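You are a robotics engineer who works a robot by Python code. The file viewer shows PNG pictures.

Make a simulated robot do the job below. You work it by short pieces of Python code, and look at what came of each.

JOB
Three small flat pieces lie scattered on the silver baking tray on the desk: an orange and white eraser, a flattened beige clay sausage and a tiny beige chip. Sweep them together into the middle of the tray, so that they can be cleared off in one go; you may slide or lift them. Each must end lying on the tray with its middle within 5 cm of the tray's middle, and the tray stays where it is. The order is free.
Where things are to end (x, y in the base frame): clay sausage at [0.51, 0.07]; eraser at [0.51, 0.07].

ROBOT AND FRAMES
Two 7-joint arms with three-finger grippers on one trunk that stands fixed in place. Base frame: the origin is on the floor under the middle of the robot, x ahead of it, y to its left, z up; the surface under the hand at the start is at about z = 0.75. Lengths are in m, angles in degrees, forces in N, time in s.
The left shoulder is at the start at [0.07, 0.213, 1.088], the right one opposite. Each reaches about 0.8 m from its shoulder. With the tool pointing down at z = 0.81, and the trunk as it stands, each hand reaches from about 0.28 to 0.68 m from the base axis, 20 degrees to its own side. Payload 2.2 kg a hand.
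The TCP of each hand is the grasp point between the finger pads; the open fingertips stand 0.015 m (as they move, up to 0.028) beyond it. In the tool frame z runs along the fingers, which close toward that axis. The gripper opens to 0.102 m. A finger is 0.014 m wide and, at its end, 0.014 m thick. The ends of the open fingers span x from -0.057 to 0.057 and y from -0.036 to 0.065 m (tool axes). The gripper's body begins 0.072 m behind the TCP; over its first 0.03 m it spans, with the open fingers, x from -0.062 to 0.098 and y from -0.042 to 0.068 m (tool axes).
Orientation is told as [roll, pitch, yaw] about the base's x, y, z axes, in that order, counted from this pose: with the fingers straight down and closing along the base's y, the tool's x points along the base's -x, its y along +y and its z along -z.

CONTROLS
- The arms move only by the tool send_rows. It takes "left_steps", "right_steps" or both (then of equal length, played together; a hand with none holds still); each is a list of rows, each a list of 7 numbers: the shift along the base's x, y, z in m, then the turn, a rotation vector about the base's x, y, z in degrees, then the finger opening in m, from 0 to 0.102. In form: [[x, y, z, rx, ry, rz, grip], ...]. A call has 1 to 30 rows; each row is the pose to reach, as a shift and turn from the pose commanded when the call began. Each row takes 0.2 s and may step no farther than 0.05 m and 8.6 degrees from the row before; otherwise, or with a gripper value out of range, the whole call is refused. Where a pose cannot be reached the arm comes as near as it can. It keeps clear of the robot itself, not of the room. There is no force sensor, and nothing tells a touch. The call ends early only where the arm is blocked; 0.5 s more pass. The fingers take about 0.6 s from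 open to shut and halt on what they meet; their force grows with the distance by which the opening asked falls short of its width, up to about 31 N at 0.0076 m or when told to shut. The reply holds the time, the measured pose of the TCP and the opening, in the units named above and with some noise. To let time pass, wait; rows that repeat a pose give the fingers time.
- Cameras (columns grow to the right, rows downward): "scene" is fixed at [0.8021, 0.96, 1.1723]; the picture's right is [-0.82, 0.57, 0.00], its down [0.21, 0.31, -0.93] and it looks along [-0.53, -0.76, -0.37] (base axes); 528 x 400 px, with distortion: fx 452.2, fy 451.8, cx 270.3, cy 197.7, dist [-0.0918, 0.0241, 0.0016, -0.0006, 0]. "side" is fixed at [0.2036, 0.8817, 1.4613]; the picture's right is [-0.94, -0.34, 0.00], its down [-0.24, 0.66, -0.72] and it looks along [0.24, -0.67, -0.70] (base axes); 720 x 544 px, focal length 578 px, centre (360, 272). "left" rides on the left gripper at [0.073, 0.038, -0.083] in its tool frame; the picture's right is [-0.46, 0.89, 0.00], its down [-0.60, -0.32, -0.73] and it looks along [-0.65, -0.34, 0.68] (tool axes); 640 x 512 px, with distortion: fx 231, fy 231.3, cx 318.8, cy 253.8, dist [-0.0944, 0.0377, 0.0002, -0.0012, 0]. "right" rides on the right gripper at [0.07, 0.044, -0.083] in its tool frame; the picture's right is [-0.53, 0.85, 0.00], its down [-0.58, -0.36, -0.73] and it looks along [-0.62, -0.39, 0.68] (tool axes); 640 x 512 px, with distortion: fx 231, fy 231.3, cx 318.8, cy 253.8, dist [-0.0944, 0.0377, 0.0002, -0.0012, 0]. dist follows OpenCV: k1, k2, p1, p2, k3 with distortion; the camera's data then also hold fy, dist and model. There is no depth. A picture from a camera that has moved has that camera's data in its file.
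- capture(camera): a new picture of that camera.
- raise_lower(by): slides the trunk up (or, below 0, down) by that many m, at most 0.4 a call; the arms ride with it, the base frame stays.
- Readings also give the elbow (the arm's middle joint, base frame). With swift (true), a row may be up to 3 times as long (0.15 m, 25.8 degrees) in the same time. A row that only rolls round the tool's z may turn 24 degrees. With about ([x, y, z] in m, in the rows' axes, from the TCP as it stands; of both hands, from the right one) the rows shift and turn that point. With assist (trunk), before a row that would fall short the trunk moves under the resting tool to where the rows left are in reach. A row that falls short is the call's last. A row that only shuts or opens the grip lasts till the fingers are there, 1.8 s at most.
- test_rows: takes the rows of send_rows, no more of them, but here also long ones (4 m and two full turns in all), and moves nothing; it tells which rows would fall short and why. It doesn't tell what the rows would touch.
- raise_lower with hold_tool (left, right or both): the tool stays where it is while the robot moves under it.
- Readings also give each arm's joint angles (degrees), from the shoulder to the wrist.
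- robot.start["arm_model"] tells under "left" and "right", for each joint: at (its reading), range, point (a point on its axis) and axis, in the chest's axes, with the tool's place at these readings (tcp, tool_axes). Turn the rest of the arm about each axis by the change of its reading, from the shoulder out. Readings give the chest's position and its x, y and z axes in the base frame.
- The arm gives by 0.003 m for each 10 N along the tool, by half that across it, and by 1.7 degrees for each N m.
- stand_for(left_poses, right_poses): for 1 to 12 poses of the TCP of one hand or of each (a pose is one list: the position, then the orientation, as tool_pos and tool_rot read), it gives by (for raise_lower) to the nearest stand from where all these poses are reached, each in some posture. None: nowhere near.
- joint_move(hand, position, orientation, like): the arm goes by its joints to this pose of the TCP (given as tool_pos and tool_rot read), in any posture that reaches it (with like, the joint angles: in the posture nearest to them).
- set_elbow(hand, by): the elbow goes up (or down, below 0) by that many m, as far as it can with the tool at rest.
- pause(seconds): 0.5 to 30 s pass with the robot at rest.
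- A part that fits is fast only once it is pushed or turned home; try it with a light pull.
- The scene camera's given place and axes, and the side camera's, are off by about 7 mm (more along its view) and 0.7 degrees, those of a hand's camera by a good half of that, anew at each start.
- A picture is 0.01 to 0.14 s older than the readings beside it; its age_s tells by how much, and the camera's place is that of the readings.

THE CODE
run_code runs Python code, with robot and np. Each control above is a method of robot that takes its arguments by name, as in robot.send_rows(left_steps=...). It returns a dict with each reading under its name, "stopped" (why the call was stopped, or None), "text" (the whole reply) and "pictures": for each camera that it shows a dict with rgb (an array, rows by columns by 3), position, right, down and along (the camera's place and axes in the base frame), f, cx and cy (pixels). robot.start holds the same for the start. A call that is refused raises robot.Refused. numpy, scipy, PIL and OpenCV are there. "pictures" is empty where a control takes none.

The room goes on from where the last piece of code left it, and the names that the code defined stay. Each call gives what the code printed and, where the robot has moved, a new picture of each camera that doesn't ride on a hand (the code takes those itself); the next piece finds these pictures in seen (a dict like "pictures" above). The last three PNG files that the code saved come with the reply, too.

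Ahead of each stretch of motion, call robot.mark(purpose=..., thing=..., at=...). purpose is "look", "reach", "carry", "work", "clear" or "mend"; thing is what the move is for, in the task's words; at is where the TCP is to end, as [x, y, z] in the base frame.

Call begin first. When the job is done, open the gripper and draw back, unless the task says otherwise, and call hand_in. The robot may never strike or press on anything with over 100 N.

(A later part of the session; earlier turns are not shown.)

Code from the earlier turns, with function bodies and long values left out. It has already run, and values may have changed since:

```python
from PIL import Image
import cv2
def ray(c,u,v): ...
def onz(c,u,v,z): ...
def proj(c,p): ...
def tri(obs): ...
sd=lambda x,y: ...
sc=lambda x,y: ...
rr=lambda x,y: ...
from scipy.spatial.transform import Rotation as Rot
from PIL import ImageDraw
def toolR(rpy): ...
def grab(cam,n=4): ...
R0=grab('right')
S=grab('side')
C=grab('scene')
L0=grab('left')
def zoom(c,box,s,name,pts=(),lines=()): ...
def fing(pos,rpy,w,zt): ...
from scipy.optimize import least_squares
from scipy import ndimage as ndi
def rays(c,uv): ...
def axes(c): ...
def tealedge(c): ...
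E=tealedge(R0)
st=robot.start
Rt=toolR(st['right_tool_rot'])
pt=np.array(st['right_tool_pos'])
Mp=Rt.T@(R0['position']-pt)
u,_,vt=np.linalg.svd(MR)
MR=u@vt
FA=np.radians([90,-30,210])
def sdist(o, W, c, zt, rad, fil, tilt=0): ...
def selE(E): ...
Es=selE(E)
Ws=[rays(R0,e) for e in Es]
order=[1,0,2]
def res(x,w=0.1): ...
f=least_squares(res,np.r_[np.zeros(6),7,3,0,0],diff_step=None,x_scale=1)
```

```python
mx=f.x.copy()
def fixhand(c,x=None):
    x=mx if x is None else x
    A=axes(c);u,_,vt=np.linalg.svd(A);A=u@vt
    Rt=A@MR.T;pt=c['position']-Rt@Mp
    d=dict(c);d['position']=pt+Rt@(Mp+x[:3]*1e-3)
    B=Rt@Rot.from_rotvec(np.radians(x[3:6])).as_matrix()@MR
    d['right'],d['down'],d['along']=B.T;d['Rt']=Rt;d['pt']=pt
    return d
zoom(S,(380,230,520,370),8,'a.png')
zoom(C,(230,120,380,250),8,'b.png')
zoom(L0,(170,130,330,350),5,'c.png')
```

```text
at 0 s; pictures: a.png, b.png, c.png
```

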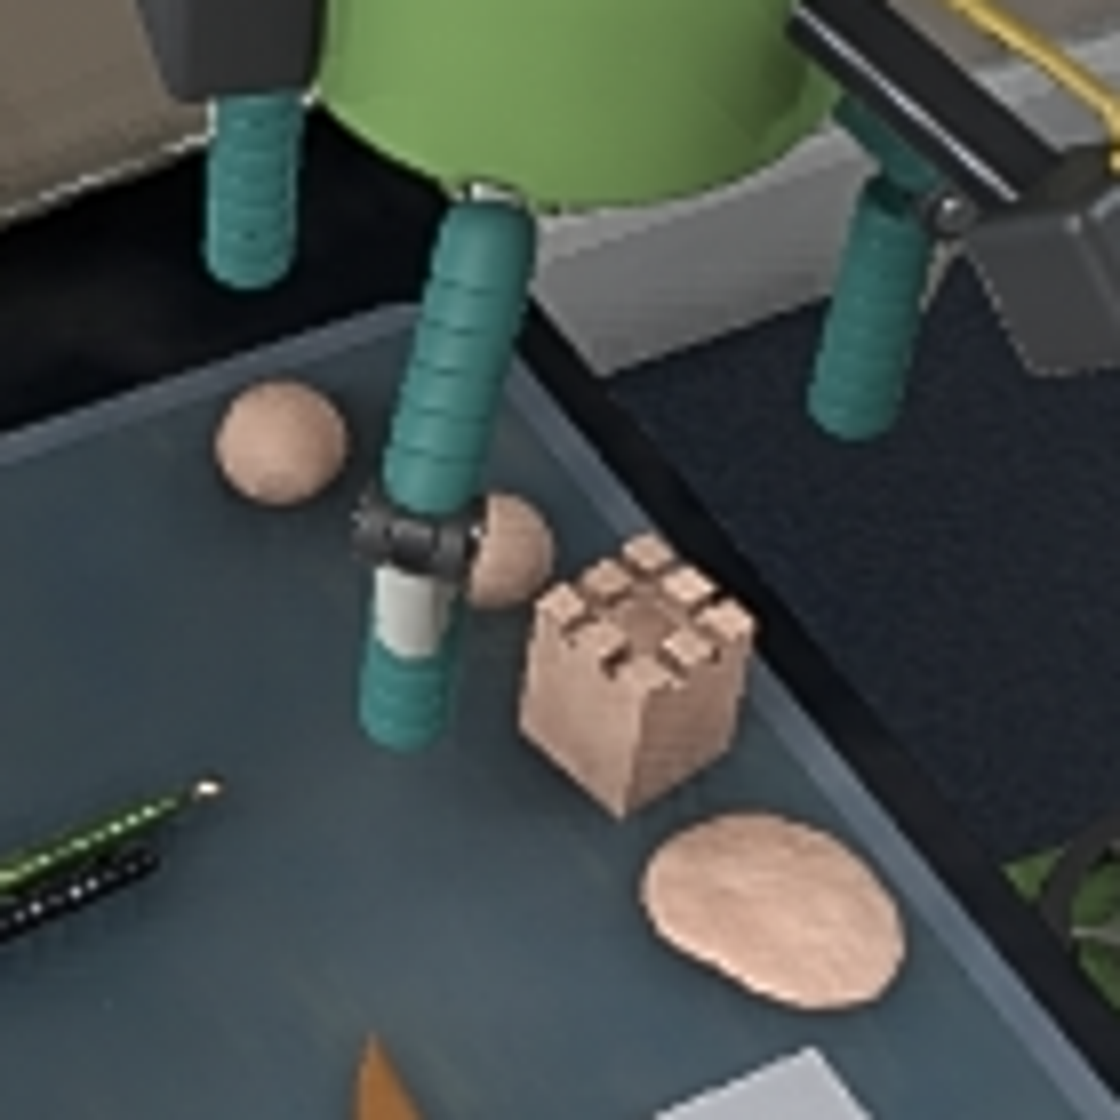

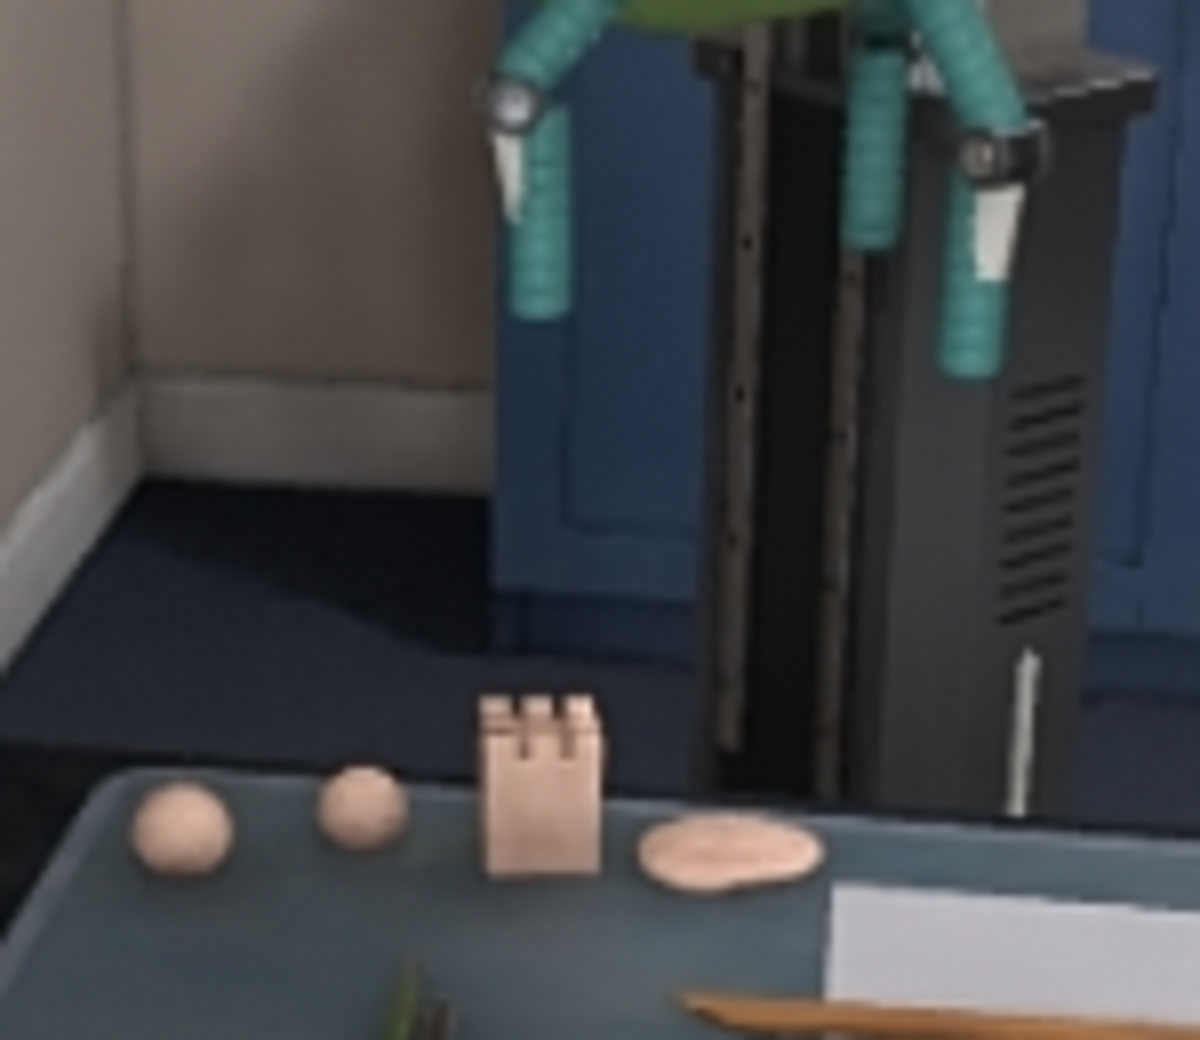

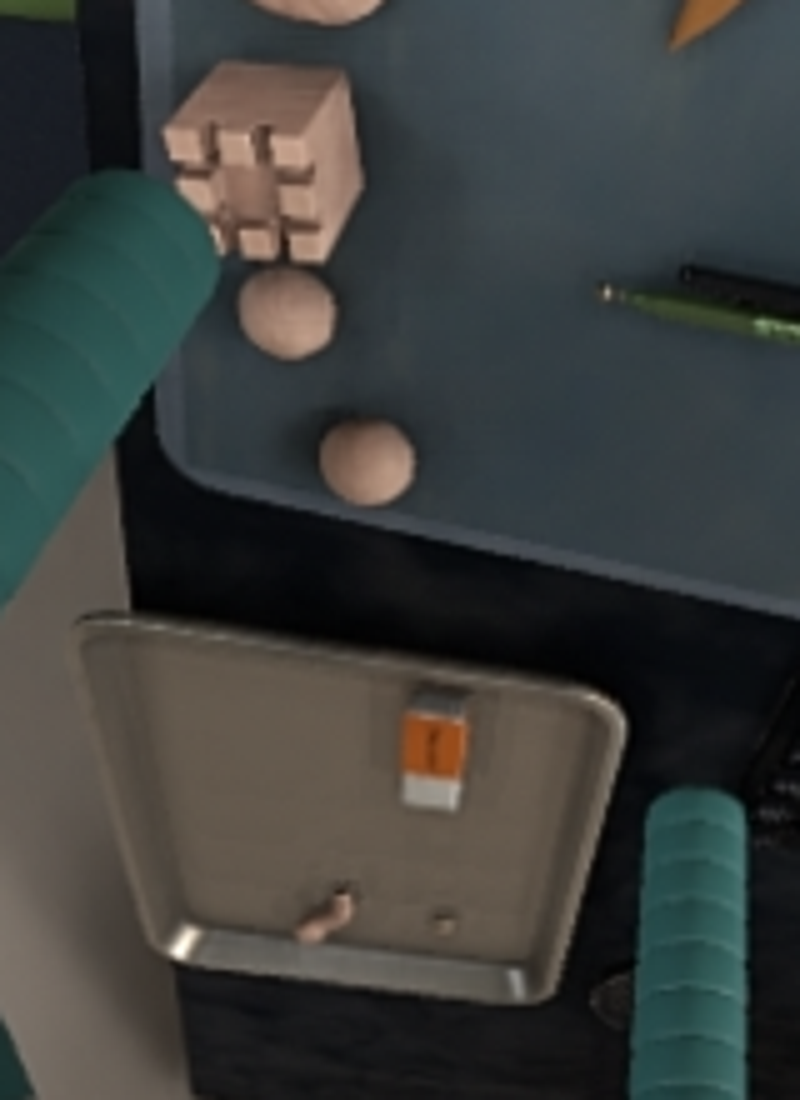

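```python
def Z(box,s): return lambda x,y:np.array([box[0]+x/s-.5,box[1]+y/s-.5])
s1=Z((270,150),7);s2=Z((380,230),8);s3=Z((340,0),8)
c1=Z((70,180),8);c2=Z((230,120),8);c3=Z((100,30),10)
l1=Z((170,130),5);r1=Z((280,0),5)
cams={'S':S,'C':C,'L':L0,'R':fixhand(R0)}
obs={'chip':dict(S=s1(357,362),C=c1(392,375),R=r1(542,780),L=l1(443,920)),
'sbig':dict(S=s1(530,260),C=c1(433,263),R=r1(328,802),L=l1(311,930)),
'stip':dict(S=s1(537,348),C=c1(527,303),R=r1(415,690)),
'ew1':dict(S=s1(547,572),C=c1(795,366),R=r1(727,333),L=l1(460,809)),
'ew2':dict(S=s1(615,547),C=c1(820,337),R=r1(645,316),L=l1(402,806)),
'em1':dict(S=s1(585,620),C=c1(875,368),R=r1(778,209),L=l1(464,778)),
'em2':dict(S=s1(653,593),C=c1(893,337),R=r1(688,187),L=l1(404,773)),
'eo1':dict(S=s1(655,705),C=c1(1014,373),L=l1(467,715)),
'eo2':dict(S=s1(727,680),C=c1(1033,343),L=l1(405,708)),
'ball1':dict(S=s2(281,442),C=c2(182,829),L=l1(367,461)),
'ball2':dict(S=s2(496,550),C=c2(363,808),L=l1(287,313)),
'knife':dict(S=s2(372,1033),C=c2(675,995),L=l1(670,50)),
'pen':dict(S=s2(207,789),L=l1(607,291)),
'tower':dict(S=s2(622,820),C=c2(600,877),L=l1(345,66)),
'paper':dict(S=s2(813,1047),C=c2(833,884),L=np.array([482/2-.5,165/2-.5])),
}
def tip(hand,i,w=0.1):
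    return np.array(st[hand+'_tool_pos'])+toolR(st[hand+'_tool_rot'])@[(w/2+.007)*np.cos(FA[i]),(w/2+.007)*np.sin(FA[i]),.0155]
known=[('S',tip('right',0),s3(311,770)),('S',tip('right',1),s3(662,625)),('S',tip('right',2),s3(221,552)),
('C',tip('right',0),c3(585,780)),('C',tip('right',1),c3(655,698)),('C',tip('right',2),c3(226,749)),
('S',tip('left',0),s2(400,724)),('S',tip('left',1),s2(851,414)),('S',tip('left',2),s2(250,267)),
('C',tip('left',0),c2(971,372)),('C',tip('left',1),c2(870,245)),('C',tip('left',2),c2(540,315))]
def adj(c,x):
    d=dict(c);d['position']=c['position']+x[:3]*1e-3
    B=Rot.from_rotvec(np.radians(x[3:])).as_matrix()@axes(c);d['right'],d['down'],d['along']=B.T;return d
names=list(obs);X0=np.array([tri([(cams[k],*uv) for k,uv in obs[n].items()])[0] for n in names])
sig={'S':(7,.6),'C':(7,.6),'L':(3,.35),'R':(.8,.2)}
def resb(x):
    cc={k:adj(cams[k],x[6*i:6*i+6]) for i,k in enumerate(cams)}
    X=x[24:].reshape(-1,3)*1e-3;o=[]
    for n,p in zip(names,X):
        for k,uv in obs[n].items(): o+=list((proj(cc[k],p)-uv)/.4)
    for k,p,uv in known: o+=list((proj(cc[k],p)-uv)/.6)
    for i,k in enumerate(cams): o+=list(x[6*i:6*i+3]/sig[k][0])+list(x[6*i+3:6*i+6]/sig[k][1])
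    return np.array(o)
g=least_squares(resb,np.r_[np.zeros(24),X0.ravel()*1e3])
sdv=np.sqrt(np.diag(np.linalg.inv(g.jac.T@g.jac)))
print(g.x[:24].reshape(4,6),np.std(g.fun),np.abs(g.fun).max())
XX=dict(zip(names,g.x[24:].reshape(-1,3)*1e-3))
for n,s in zip(names,sdv[24:].reshape(-1,3)): print(n,XX[n],s.round(1))
CC={k:adj(cams[k],g.x[6*i:6*i+6]) for i,k in enumerate(cams)}
def ortho(c,z,cen=(0.505,0.073),half=.17,s=3000,ang=0):
    n=int(2*half*s);a=(np.arange(n)-n/2)/s
    U,V=np.meshgrid(a,a) # image right = -y, up = +x
    Pw=np.stack([cen[0]-V,cen[1]-U,np.full_like(U,z)],-1).reshape(-1,3)
    uv=proj(c,Pw).T.reshape(n,n,2).astype(np.float32)
    im=Image.fromarray(cv2.remap(c['rgb'],uv[...,0],uv[...,1],cv2.INTER_CUBIC))
    d=ImageDraw.Draw(im);step=.02 if half>.07 else .01
    for x in np.arange(np.ceil((cen[0]-half)/step)*step,cen[0]+half,step):
        d.text((0,n/2-(x-cen[0])*s-5),'%.2f'%x,fill='yellow')
        for y in np.arange(np.ceil((cen[1]-half)/step)*step,cen[1]+half,step):
            px,py=n/2-(y-cen[1])*s,n/2-(x-cen[0])*s;d.ellipse([px-1,py-1,px+1,py+1],fill='cyan');d.text((px-10,0),'%.2f'%y,fill='yellow')
    return im
ortho(CC['S'],.774).save('a.png');ortho(CC['L'],.774).save('b.png');ortho(CC['R'],.760).save('c.png')
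```

```text
[[ 0.028   0.9107 -2.6133  0.2038  0.2447  0.274 ]
 [ 6.4921  6.925  -0.8049 -0.1884 -0.0627  0.6121]
 [ 2.1025  0.5677 -4.1265  0.4947  0.0528  0.2698]
 [-0.1923  0.2633  0.5995  0.086  -0.0489  0.0977]] 0.6170186973116688 1.810294345700214
chip [0.5904 0.0529 0.7548] [1.  1.3 1.2]
sbig [ 0.561  -0.0053  0.7592] [1.  1.4 1.3]
stip [0.5452 0.031  0.7566] [1.  1.3 1.2]
ew1 [0.5048 0.1286 0.7641] [0.9 1.1 1. ]
ew2 [0.4914 0.1125 0.7646] [0.8 1.1 1. ]
em1 [0.4887 0.1432 0.7644] [0.8 1.  1. ]
em2 [0.4749 0.1268 0.7647] [0.8 1.  1. ]
eo1 [0.459  0.1687 0.7649] [0.9 1.3 1.1]
eo2 [0.4455 0.1511 0.7636] [0.9 1.3 1.2]
ball1 [0.3499 0.2149 0.7618] [0.8 1.2 1.2]
ball2 [0.3004 0.2286 0.7608] [0.8 1.3 1.3]
knife [0.2916 0.3516 0.7543] [0.8 1.1 1.2]
pen [0.3384 0.3053 0.7547] [1.  1.5 2.1]
tower [0.2597 0.2807 0.7498] [0.9 1.2 1.4]
paper [0.2132 0.3234 0.7515] [0.9 1.2 1.4]
at 0 s; pictures: a.png, b.png, c.png
```

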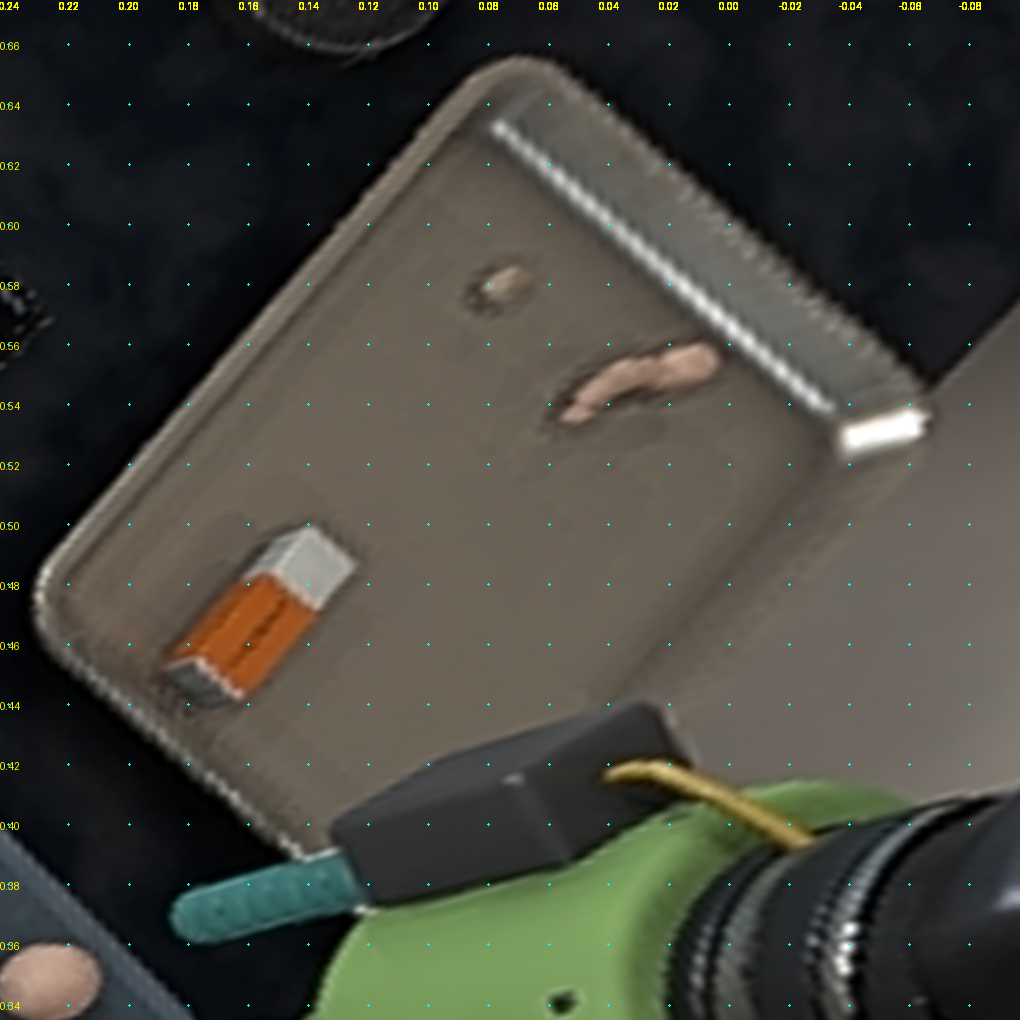

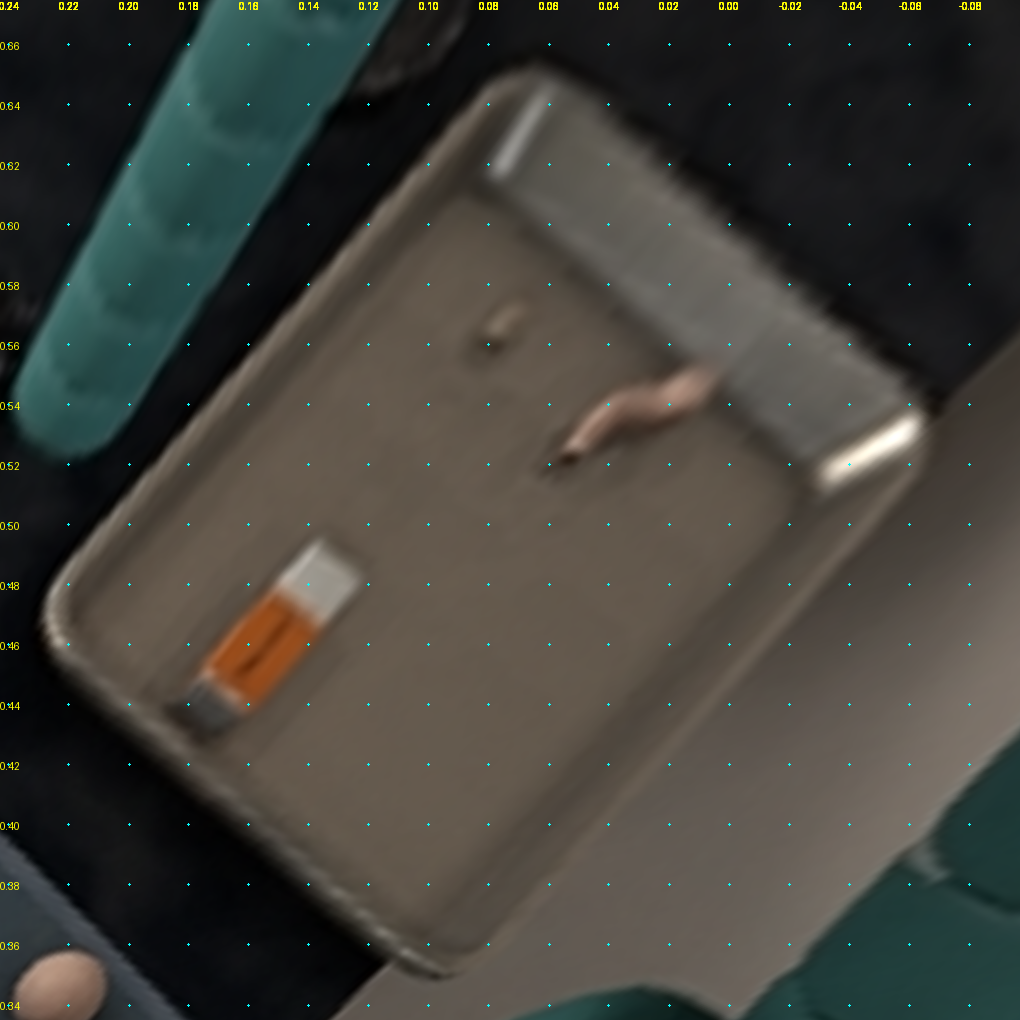

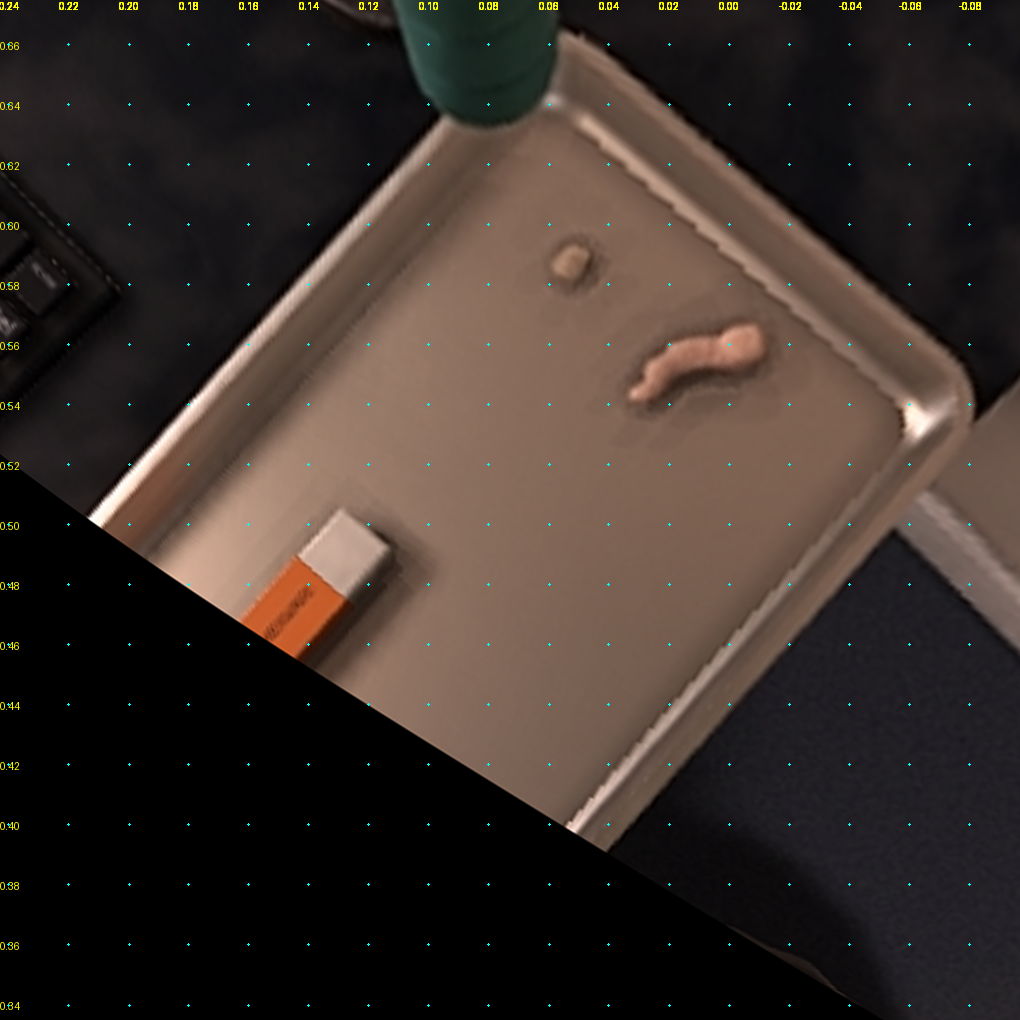

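```python
cmd={'p':np.array(st['right_tool_pos'],float),'yaw':0.0,'g':0.1}
log=[]
def rows_for(way):
    return [list(map(float,np.r_[np.array(w[:3])-cmd['p'],0,0,w[3]-cmd['yaw'],w[4]])) for w in way]
def send(way):
    rows=rows_for(way)
    r=robot.send_rows(right_steps=rows)
    w=way[-1];cmd.update(p=np.array(w[:3],float),yaw=float(w[3]),g=float(w[4]))
    log.append((dict(cmd),r))
    print('stopped',r['stopped'],'t',r['time'],'cmd',cmd,'read',r['right_tool_pos'],r['right_tool_rot'],r['right_gripper_width'])
    return r
def now(): return np.r_[cmd['p'],cmd['yaw'],cmd['g']]
def line(a,b,n):
    return [a+(np.array(b)-a)*(.5-.5*np.cos(np.pi*(i+1)/n)) for i in range(n)]
ub=np.array([np.cos(np.radians(49.3)),np.sin(np.radians(49.3))]);ua=np.array([ub[1],-ub[0]])
ec=np.mean([XX[k] for k in['ew1','ew2','eo1','eo2']],0)[:2]
ge=ec+.0059*ub+.002*ua;print(ec,ge)
way=line(now(),[*ge,.825,19.3,.054],9)
t=robot.test_rows(right_steps=rows_for(way+[[*ge,.78,19.3,.054],[.556,.011,.78,-10,.04],[.59,.052,.778,-10,.03]]));print(t['text'])
if 'short' not in t['text'] or True:
    pass
```

```text
[0.4752 0.1403] [0.4805 0.1434]
right hand would fall short: row 12 (row 12: joint 2 at its end (1 is at the shoulder); short by 0.008 m and 0.0 degrees; the last pose is in reach with the trunk moved by -0.05 m; with assist the robot looks for a place from which the rows are in reach)
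at 0 s; pictures: scene, side
```

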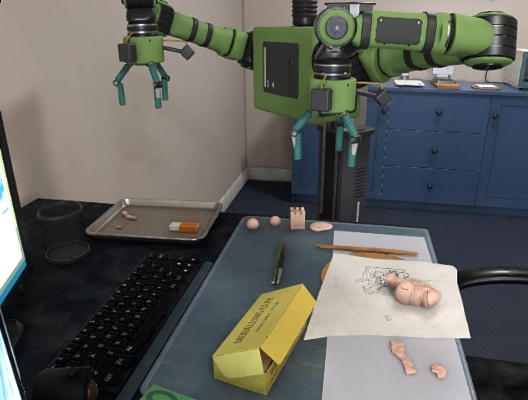

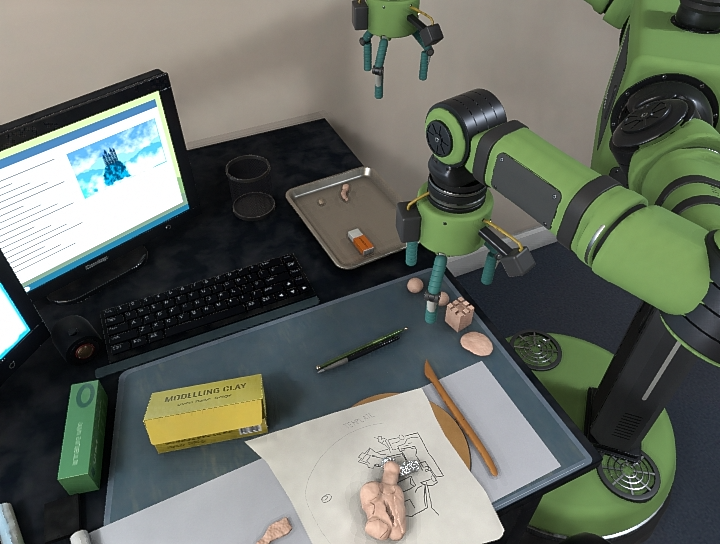

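```python
poses=[[*ge,.825,0,0,19.3],[*ge,.779,0,0,19.3],[.556,.011,.778,0,0,-10],[.59,.052,.778,0,0,-10],[.60,.06,.778,0,0,-10],[.59,.052,.83,0,0,-10],[.50,.1,.778,0,0,19]]
print(robot.stand_for(right_poses=poses)['text'])
for dz in [0,.04,.06,.08]:
    w=[[*ge,.825+dz,19.3,.054],[*ge,.779+dz,19.3,.054],[.50,.10,.779+dz,19.3,.054],[.556,.011,.82+dz,-10,.04],[.556,.011,.778+dz,-10,.04],[.59,.052,.82+dz,-10,.03],[.59,.052,.778+dz,-10,.03],[.605,.065,.778+dz,-10,.03]]
    print(dz,robot.test_rows(right_steps=rows_for(w))['text'])
```

```text
by: None
0 right hand would fall short: row 7, 8 (row 7: joint 2 at its end (1 is at the shoulder); short by 0.043 m and 0.0 degrees; no clear posture reaches the last pose from here; it does with the tool turned by [17.0, -25.0, 0.0] degrees about the base axes; with assist the robot looks for a place from which the rows are in reach)
0.04 right hand would fall short: row 7, 8 (row 7: joint 2 at its end (1 is at the shoulder); short by 0.011 m and 0.0 degrees; no clear posture reaches the last pose from here; it does with the tool turned by [17.0, -25.0, 0.0] degrees about the base axes; with assist the robot looks for a place from which the rows are in reach)
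0.06 right hand would fall short: row 8 (row 8: the arm is stretched; short by 0.021 m and 0.0 degrees; no clear posture reaches the last pose from here; it does with the tool turned by [17.0, -25.0, 0.0] degrees about the base axes; with assist the robot looks for a place from which the rows are in reach)
0.08 right hand would fall short: row 8 (row 8: joint 2 at its end (1 is at the shoulder); short by 0.02 m and 0.0 degrees; no clear posture reaches the last pose from here; it does with the tool turned by [17.0, -25.0, 0.0] degrees about the base axes; with assist the robot looks for a place from which the rows are in reach)
at 0 s; pictures: scene, side
```

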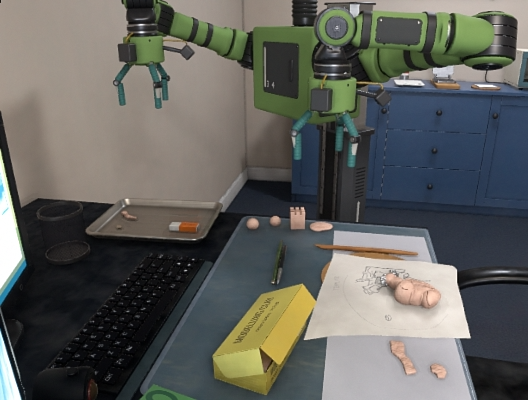

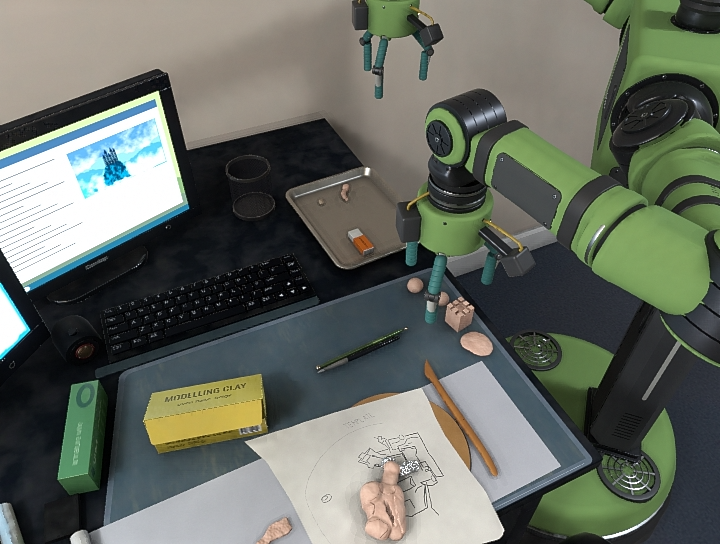

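```python
cmdR=dict(cmd)
cmd={'p':np.array(st['left_tool_pos'],float),'yaw':0.0,'g':0.1}
for ys,yc in [(-10,-10),(50,50),(-10,19),(-10,-40)]:
    w=line(now(),[*ge,.825,19.3,.054],11)+[[*ge,.779,19.3,.054],[.50,.10,.779,19.3,.054],[.50,.1,.81,19.3,.054],[.556,.011,.82,ys,.04],[.556,.011,.778,ys,.04],[.49,.06,.778,ys,.04],[.59,.052,.82,yc,.03],[.59,.052,.778,yc,.03],[.605,.045,.778,yc,.03],[.53,.07,.778,yc,.03]]
    print(ys,yc,robot.test_rows(left_steps=rows_for(w))['text'])
print('desk far corner',onz(CC['R'],279,266,.75),onz(CC['R'],440,287,.75))
Rt=toolR(st['left_tool_rot']);pt=np.array(st['left_tool_pos'])
MpR,MRR,mxR=Mp,MR,mx
Mp=Rt.T@(L0['position']-pt);MR=Rt.T@axes(L0)
u,_,vt=np.linalg.svd(MR);MR=u@vt
print(Mp,MR)
def tealedge(c,th=14):
    im=cv2.resize(c['rgb'].astype(np.float32),None,fx=4,fy=4,interpolation=cv2.INTER_CUBIC)
    t=(im[...,1]-im[...,0])
    m=(t>th).astype(np.uint8)
    cs,_=cv2.findContours(m,cv2.RETR_EXTERNAL,cv2.CHAIN_APPROX_NONE)
    pts=np.vstack([x[:,0] for x in cs if len(x)>150]).astype(float)
    return (pts+.5)/4-.5
E=tealedge(L0,20)
zoom(L0,(90,150,530,400),3,'a.png',pts=E[::8])
```

```text
-10 -10 left hand would fall short: row 15, 16, 17, 18 (row 15: the arm would meet the other arm; short by 0.09 m and 25.0 degrees; another posture of the arm reaches the last pose; with assist the robot looks for a place from which the rows are in reach)
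50 50 left hand would fall short: row 15, 16, 17, 18 (row 15: the arm would meet the other arm; short by 0.09 m and 26.0 degrees; another posture of the arm reaches the last pose; with assist the robot looks for a place from which the rows are in reach)
-10 19 left hand would fall short: row 15, 16, 17, 18 (row 15: the arm would meet the other arm; short by 0.09 m and 25.0 degrees; another posture of the arm reaches the last pose; with assist the robot looks for a place from which the rows are in reach)
-10 -40 left hand would fall short: row 15, 16, 17, 18, 19, 20 (row 15: the arm would meet the other arm; short by 0.09 m and 25.0 degrees; another posture of the arm reaches the last pose; with assist the robot looks for a place from which the rows are in reach)
desk far corner [ 0.7106 -0.2536  0.75  ] [1.0089 0.0554 0.75  ]
[ 0.0722  0.0377 -0.0833] [[-0.4631 -0.6043 -0.6484]
 [ 0.8863 -0.3159 -0.3386]
 [-0.0002 -0.7314  0.6819]]
at 0 s; pictures: scene, side, a.png
```

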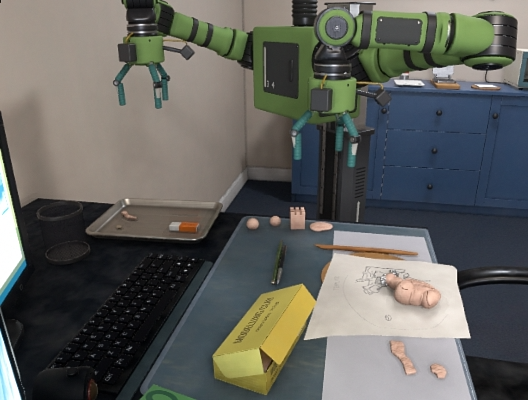

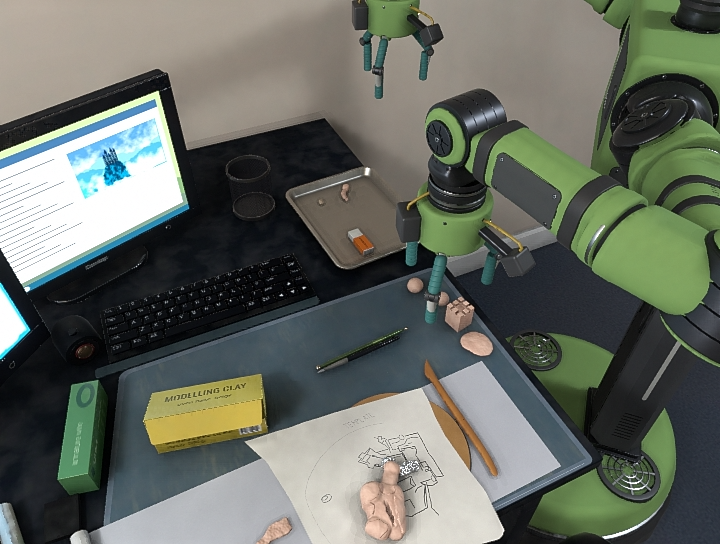

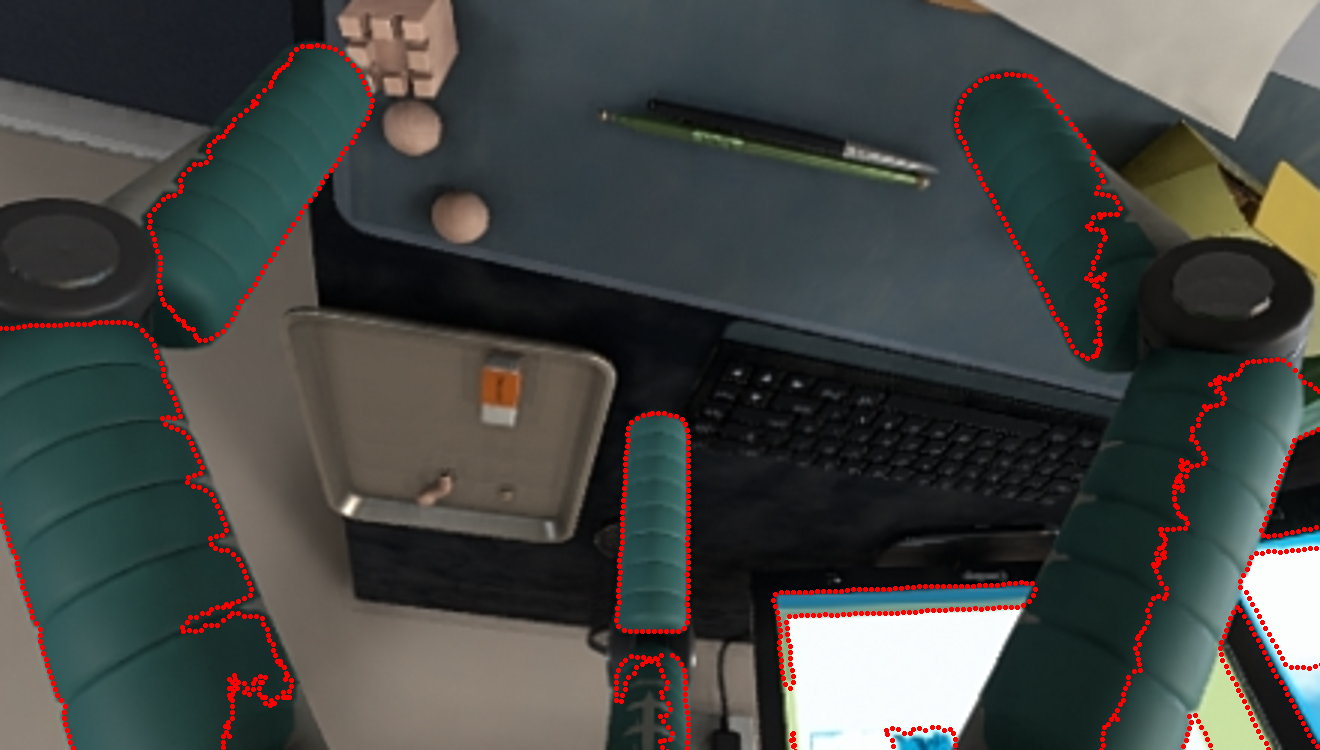

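```python
def rightaway(n,N=8):
    return [[*map(float,np.array([-.07,-.19,0])*(.5-.5*np.cos(np.pi*min(i+1,N)/N))),0,0,0,.1] for i in range(n)]
for ys,yc in [(-10,-10),(50,50),(-10,19),(-10,-40)]:
    w=line(now(),[*ge,.825,19.3,.054],11)+[[*ge,.779,19.3,.054],[.50,.10,.779,19.3,.054],[.50,.1,.81,19.3,.054],[.556,.011,.82,ys,.04],[.556,.011,.778,ys,.04],[.49,.06,.778,ys,.04],[.59,.052,.82,yc,.03],[.59,.052,.778,yc,.03],[.605,.045,.778,yc,.03],[.53,.07,.778,yc,.03]]
    print(ys,yc,robot.test_rows(left_steps=rows_for(w),right_steps=rightaway(len(w)))['text'])
def toolcam(c,x):
    d=dict(c);d['position']=Mp+x[:3]*1e-3
    d['right'],d['down'],d['along']=(Rot.from_rotvec(np.radians(x[3:6])).as_matrix()@MR).T;return d
def outline(c,x,w,zt,i,rad=.0067,fil=.003,length=.02):
    tc=toolcam(c,x);cc=(w/2+.007)*np.array([np.cos(FA[i]),np.sin(FA[i]),0])
    th=np.linspace(0,2*np.pi,90,endpoint=False);P3=[]
    for ph in np.linspace(0,np.pi/2,10):
        rr_=rad-fil+fil*np.cos(ph);P3.append(cc+np.c_[rr_*np.cos(th),rr_*np.sin(th),np.full(90,zt-fil+fil*np.sin(ph))])
    P3.append(cc+np.c_[rad*np.cos(th),rad*np.sin(th),np.full(90,zt-.05)])
    uv=proj(tc,np.vstack(P3)).T.astype(np.float32)
    h=cv2.convexHull(uv)[:,0].astype(float);h=np.vstack([h,h[:1]])
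    s=np.r_[0,np.cumsum(np.linalg.norm(np.diff(h,axis=0),axis=1))];t=np.arange(0,s[-1],1.5)
    q=np.c_[np.interp(t,s,h[:,0]),np.interp(t,s,h[:,1])]
    tg=np.roll(q,-1,0)-np.roll(q,1,0);nm=np.c_[tg[:,1],-tg[:,0]];nm/=np.linalg.norm(nm,axis=1,keepdims=True)
    a=proj(tc,cc+[0,0,zt]);b=proj(tc,cc+[0,0,zt-length]);k=(q-a)@(b-a)/((b-a)@(b-a))<1
    return q[k],nm[k]
def edges(c,q,nm,rng):
    s=np.arange(-rng,rng+.01,.25);Q=(q[:,None]+nm[:,None]*s[None,:,None]).astype(np.float32)
    v=cv2.remap(c['rgb'].astype(np.float32),Q[...,0],Q[...,1],cv2.INTER_CUBIC)
    gm=np.linalg.norm(ndi.gaussian_filter1d(v,2,axis=1,order=1,mode='nearest'),axis=-1)
    j=gm.argmax(1);ok=(j>1)&(j<len(s)-2)&(gm.max(1)>1.5)
    return Q[np.arange(len(q)),j][ok].astype(float)
def resf(x,Ws,w,zt):
    o=Mp+x[:3]*1e-3;R=Rot.from_rotvec(np.radians(x[3:6])).as_matrix()@MR;out=[]
    for i,W in Ws.items():
        c=(w/2+.007+x[8]*1e-3)*np.array([np.cos(FA[i]),np.sin(FA[i]),0])
        out.append(sdist(o,W@R.T,c,zt,x[6]*1e-3,x[7]*1e-3,x[9])/0.0005)
    return np.concatenate(out)
x=np.r_[-1,1,4,0,0,0,6.7,3,0,0.01]
for rng in [7,4,2.5,2]:
    Ee={i:edges(L0,*outline(L0,x,.1,.0155,i),rng) for i in range(3)}
    Ws={i:rays(L0,e) for i,e in Ee.items()}
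    f=least_squares(lambda x:np.r_[resf(x,Ws,.1,.0155),x[:3]/3,x[3:6]/.3,(x[6]-6.8)/.3,(x[7]-3)/1,x[8]/.3,x[9]/.02],x,loss='soft_l1');x=f.x
    print(x,np.std(f.fun[:-10])*.5)
print(np.sqrt(np.diag(np.linalg.inv(f.jac.T@f.jac))))
mx=x.copy()
zoom(L0,(130,150,490,380),4,'a.png',pts=np.vstack(list(Ee.values())))
```

```text
-10 -10 every row is in reach
50 50 every row is in reach
-10 19 every row is in reach
-10 -40 left hand would fall short: row 18, 19, 20 (row 18: joint 7 at its end (1 is at the shoulder); short by 0.006 m and 2.0 degrees; another posture of the arm reaches the last pose; with assist the robot looks for a place from which the rows are in reach)
[-0.8421 -3.9009  5.1122 -2.6787  0.0241 -1.7095  6.9944 -3.4084 -0.1384
  0.0165] 0.6793112034574603
[-0.9891 -1.8445  6.6561 -1.8935 -0.2839 -1.2832  6.9319 -0.4748 -0.093
  0.0211] 0.48540551313062175
[-0.7025  0.207   7.4057 -0.7357 -0.733  -1.1043  6.8105  3.0803 -0.0332
  0.0054] 0.3892525822631458
[-0.8368  0.9118  7.8814 -0.3164 -0.7791 -1.0331  6.7954  3.0579 -0.0137
  0.0048] 0.32662343926849846
[0.6864 0.6842 1.0722 0.3558 0.2815 0.1662 0.0722 0.8984 0.2956 0.011 ]
at 0 s; pictures: scene, side, a.png
```

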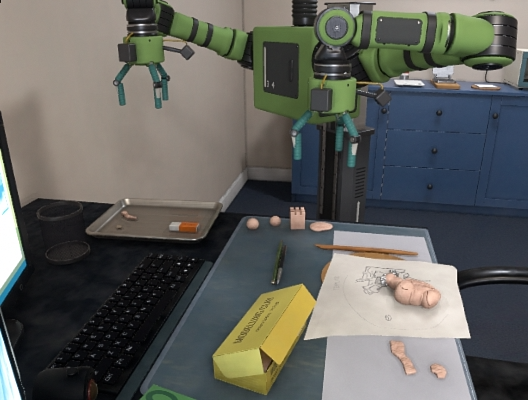

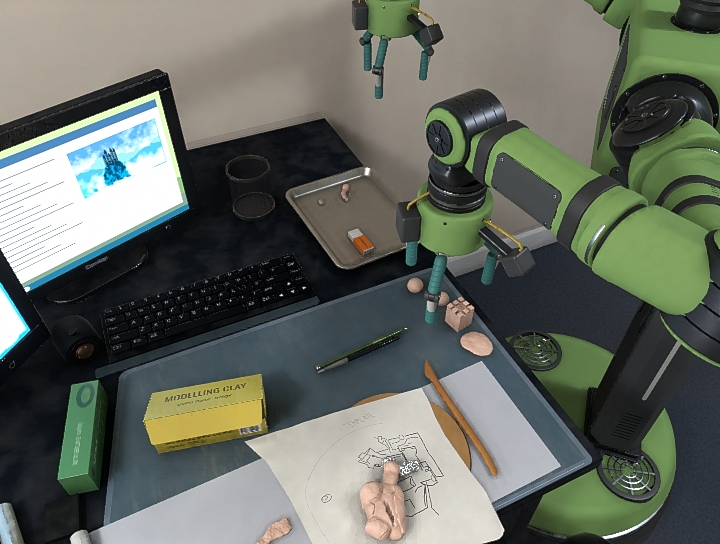

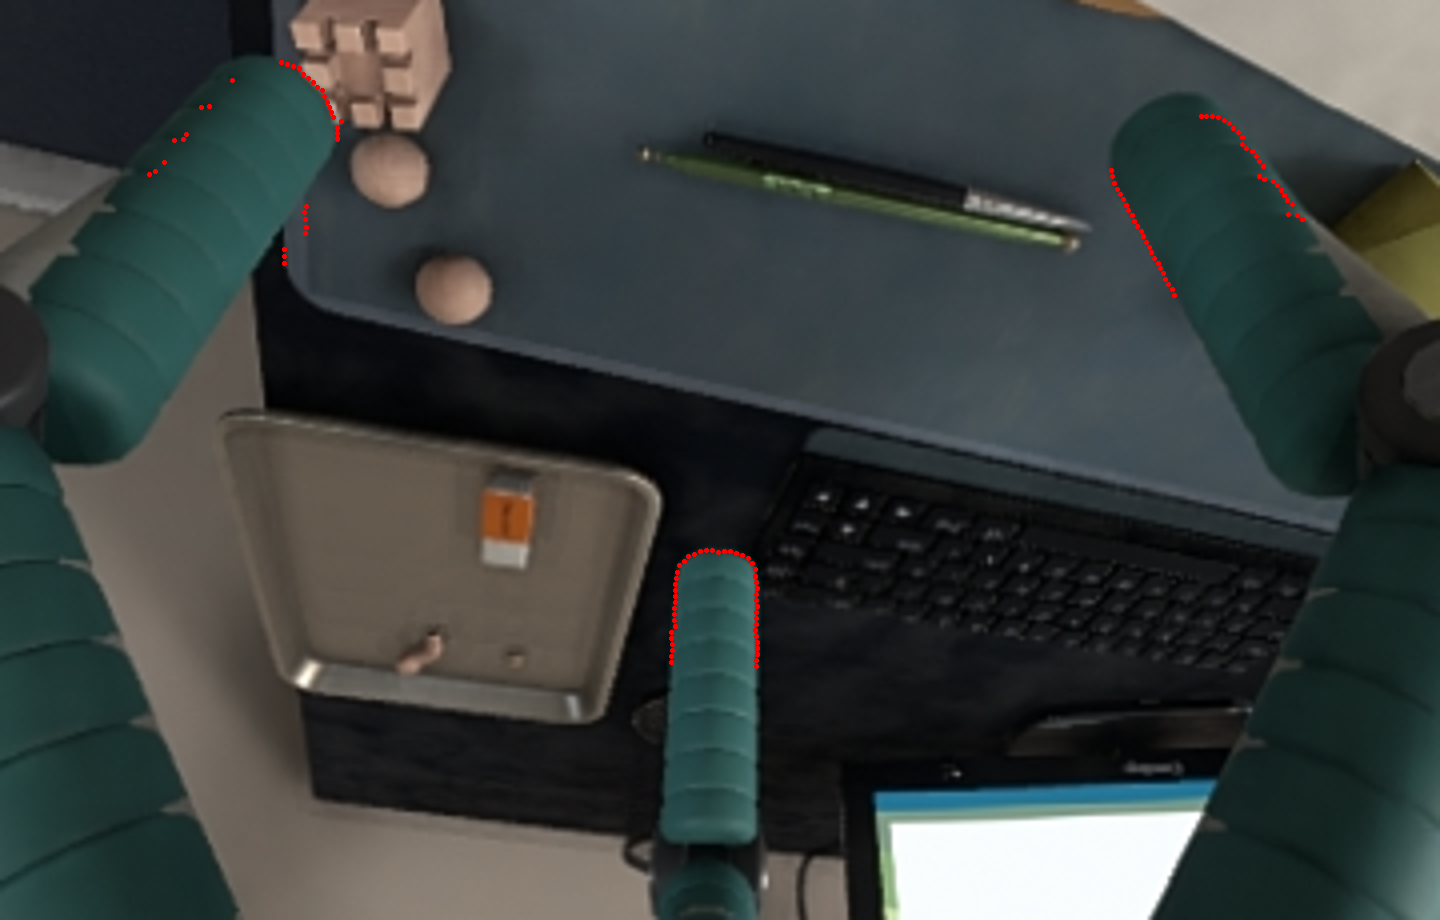

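```python
q=(E+.5-[90,150])*3;x_,y_=q.T
sel={1:((x_>290)&(x_<400)&(y_<250)&(y_>30)),0:((x_>940)&(x_<1075)&(y_<135)&(y_>50))|((x_>940)&(x_<1045)&(y_<280)&(y_>50)),2:(x_>610)&(x_<700)&(y_>400)&(y_<500)&(np.abs(x_-655)<45)}
Ws={i:rays(L0,E[s][::6]) for i,s in sel.items()}
pri=lambda x:np.r_[x[:3]/4,x[3:6]/.35,(x[6]-6.8)/.2,(x[7]-3)/.7,x[8]/.3,x[9]/.01]
x=least_squares(lambda x:np.r_[resf(x,Ws,.1,.0155),pri(x)],np.r_[-1,1,4,0,0,0,6.7,3,0,0.01],loss='soft_l1').x;print(x)
for rng in [2.5,2]:
    Ee={i:edges(L0,*outline(L0,x,.1,.0155,i),rng) for i in range(3)}
    Ws={i:rays(L0,e) for i,e in Ee.items()}
    f=least_squares(lambda x:np.r_[resf(x,Ws,.1,.0155),pri(x)],x,loss='soft_l1');x=f.x
    print(x,np.std(f.fun[:-10])*.5)
print(np.sqrt(np.diag(np.linalg.inv(f.jac.T@f.jac))))
mx=x.copy();WsL0=Ws
zoom(L0,(130,150,490,380),4,'a.png',pts=np.vstack(list(Ee.values())))
```

```text
[-3.4987  2.3195  7.0779 -0.2106 -0.0481 -0.1952  6.7817  3.0096  0.012
  0.0302]
[-4.1624  2.1613  6.0047 -0.4316  0.3351 -0.1939  6.8438  2.7747 -0.001
  0.0172] 0.1997927186859632
[-4.3388  2.425   6.0402 -0.3127  0.3975 -0.1499  6.8083  2.6788  0.0104
  0.011 ] 0.1895058762848391
[0.5428 0.6066 0.8204 0.2623 0.2138 0.1267 0.0622 0.7316 0.2949 0.0088]
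at 0 s; pictures: a.png
```

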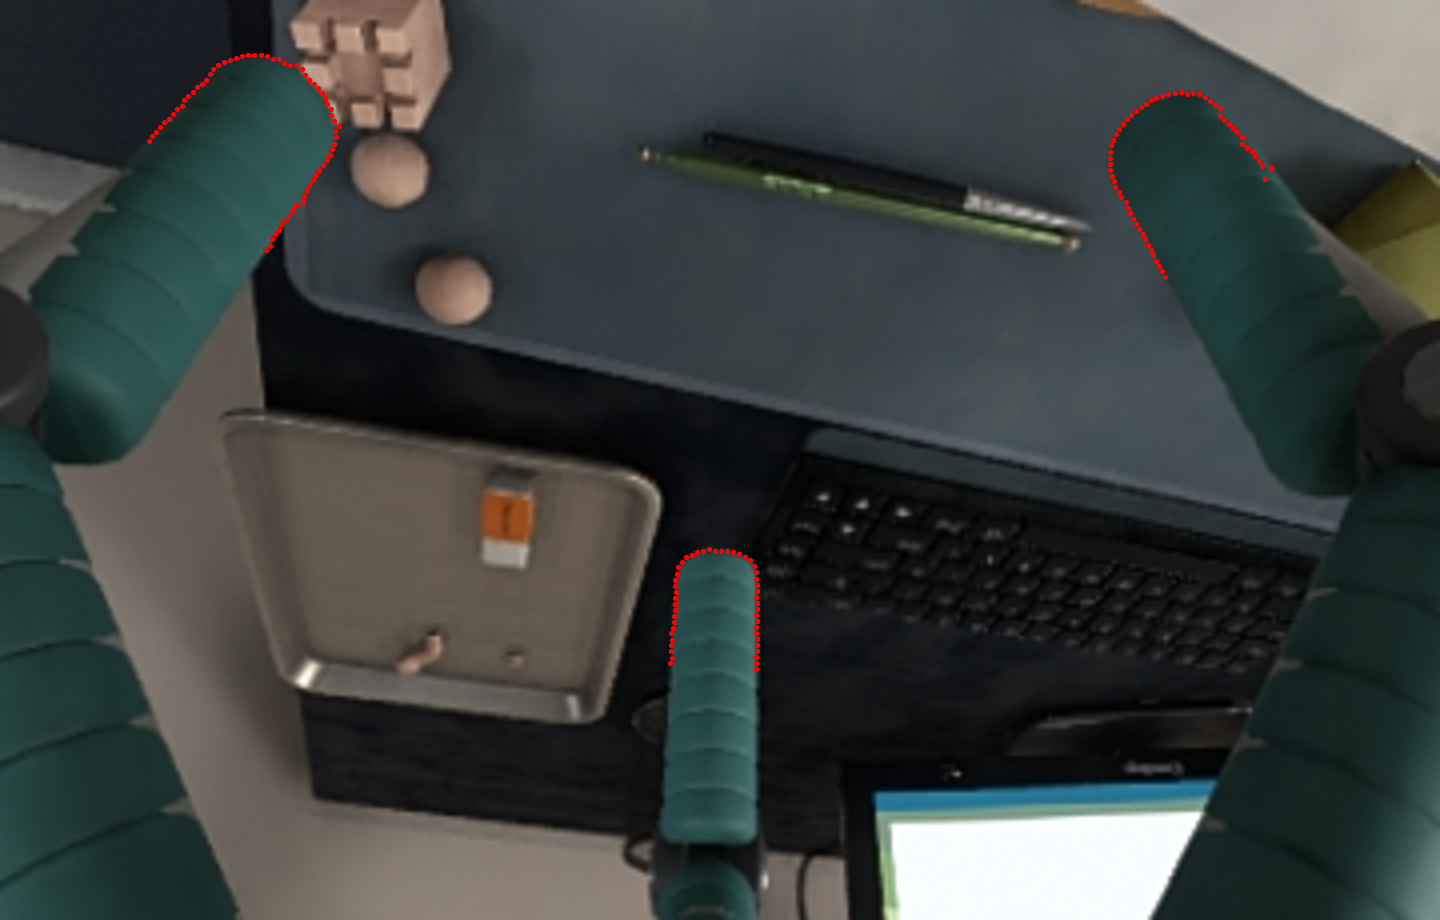

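```python
def send(way,right=None):
    rows=rows_for(way)
    r=robot.send_rows(left_steps=rows,**({'right_steps':right} if right else {}))
    w=way[-1];cmd.update(p=np.array(w[:3],float),yaw=float(w[3]),g=float(w[4]))
    log.append((dict(cmd),r))
    print('stopped',r['stopped'],'t',r['time'],'cmd',cmd,'read',r['left_tool_pos'],r['left_tool_rot'],r['left_gripper_width'],r['chest position'])
    return r
robot.mark(purpose='reach',thing='eraser',at=[float(ge[0]),float(ge[1]),.782])
way=line(now(),[*ge,.82,19.3,.054],11)
r=send(way,rightaway(11));print(r['text'])
L1=grab('left');R1=grab('right')
print(fixhand(L1)['pt'])
zoom(L1,(0,0,640,512),2,'a.png');zoom(R1,(0,0,640,512),2,'b.png')
```

```text
stopped None t 2.7 cmd {'p': array([0.4805, 0.1434, 0.82  ]), 'yaw': 19.3, 'g': 0.054} read [0.4811, 0.1422, 0.8211] [-0.1, 0.2, 19.2] 0.0525 [-0.0012, 0.0002, 1.0879]
time: 2.7
left_tool_pos: [0.4811, 0.1422, 0.8211]
left_tool_rot: [-0.1, 0.2, 19.2]
left_gripper_width: 0.0525
left_joint angles: [68.0, 35.3, -70.1, 98.9, -106.5, 99.1, -101.7]
left_elbow: [0.3198, 0.3669, 0.9993]
right_tool_pos: [0.4061, -0.1956, 1.016]
right_tool_rot: [0.0, 0.0, 0.0]
right_gripper_width: 0.0993
right_joint angles: [110.3, 51.1, -86.7, 113.8, -70.3, 102.0, -114.8]
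right_elbow: [0.2677, -0.4266, 1.1638]
left joints allow a turn about the tool's z of: [70.0, -280.0]
right joints allow a turn about the tool's z of: [300.0, -60.0]
trunk travel left (down, up): [-0.625, 0.315]
chest position: [-0.0012, 0.0002, 1.0879]
chest axes: [[1.0, 0.0, 0.0], [0.0, 1.0, 0.0], [0.0, 0.0, 1.0]]
[0.4809 0.1422 0.8192]
at 3 s; pictures: scene, side, a.png, b.png
```

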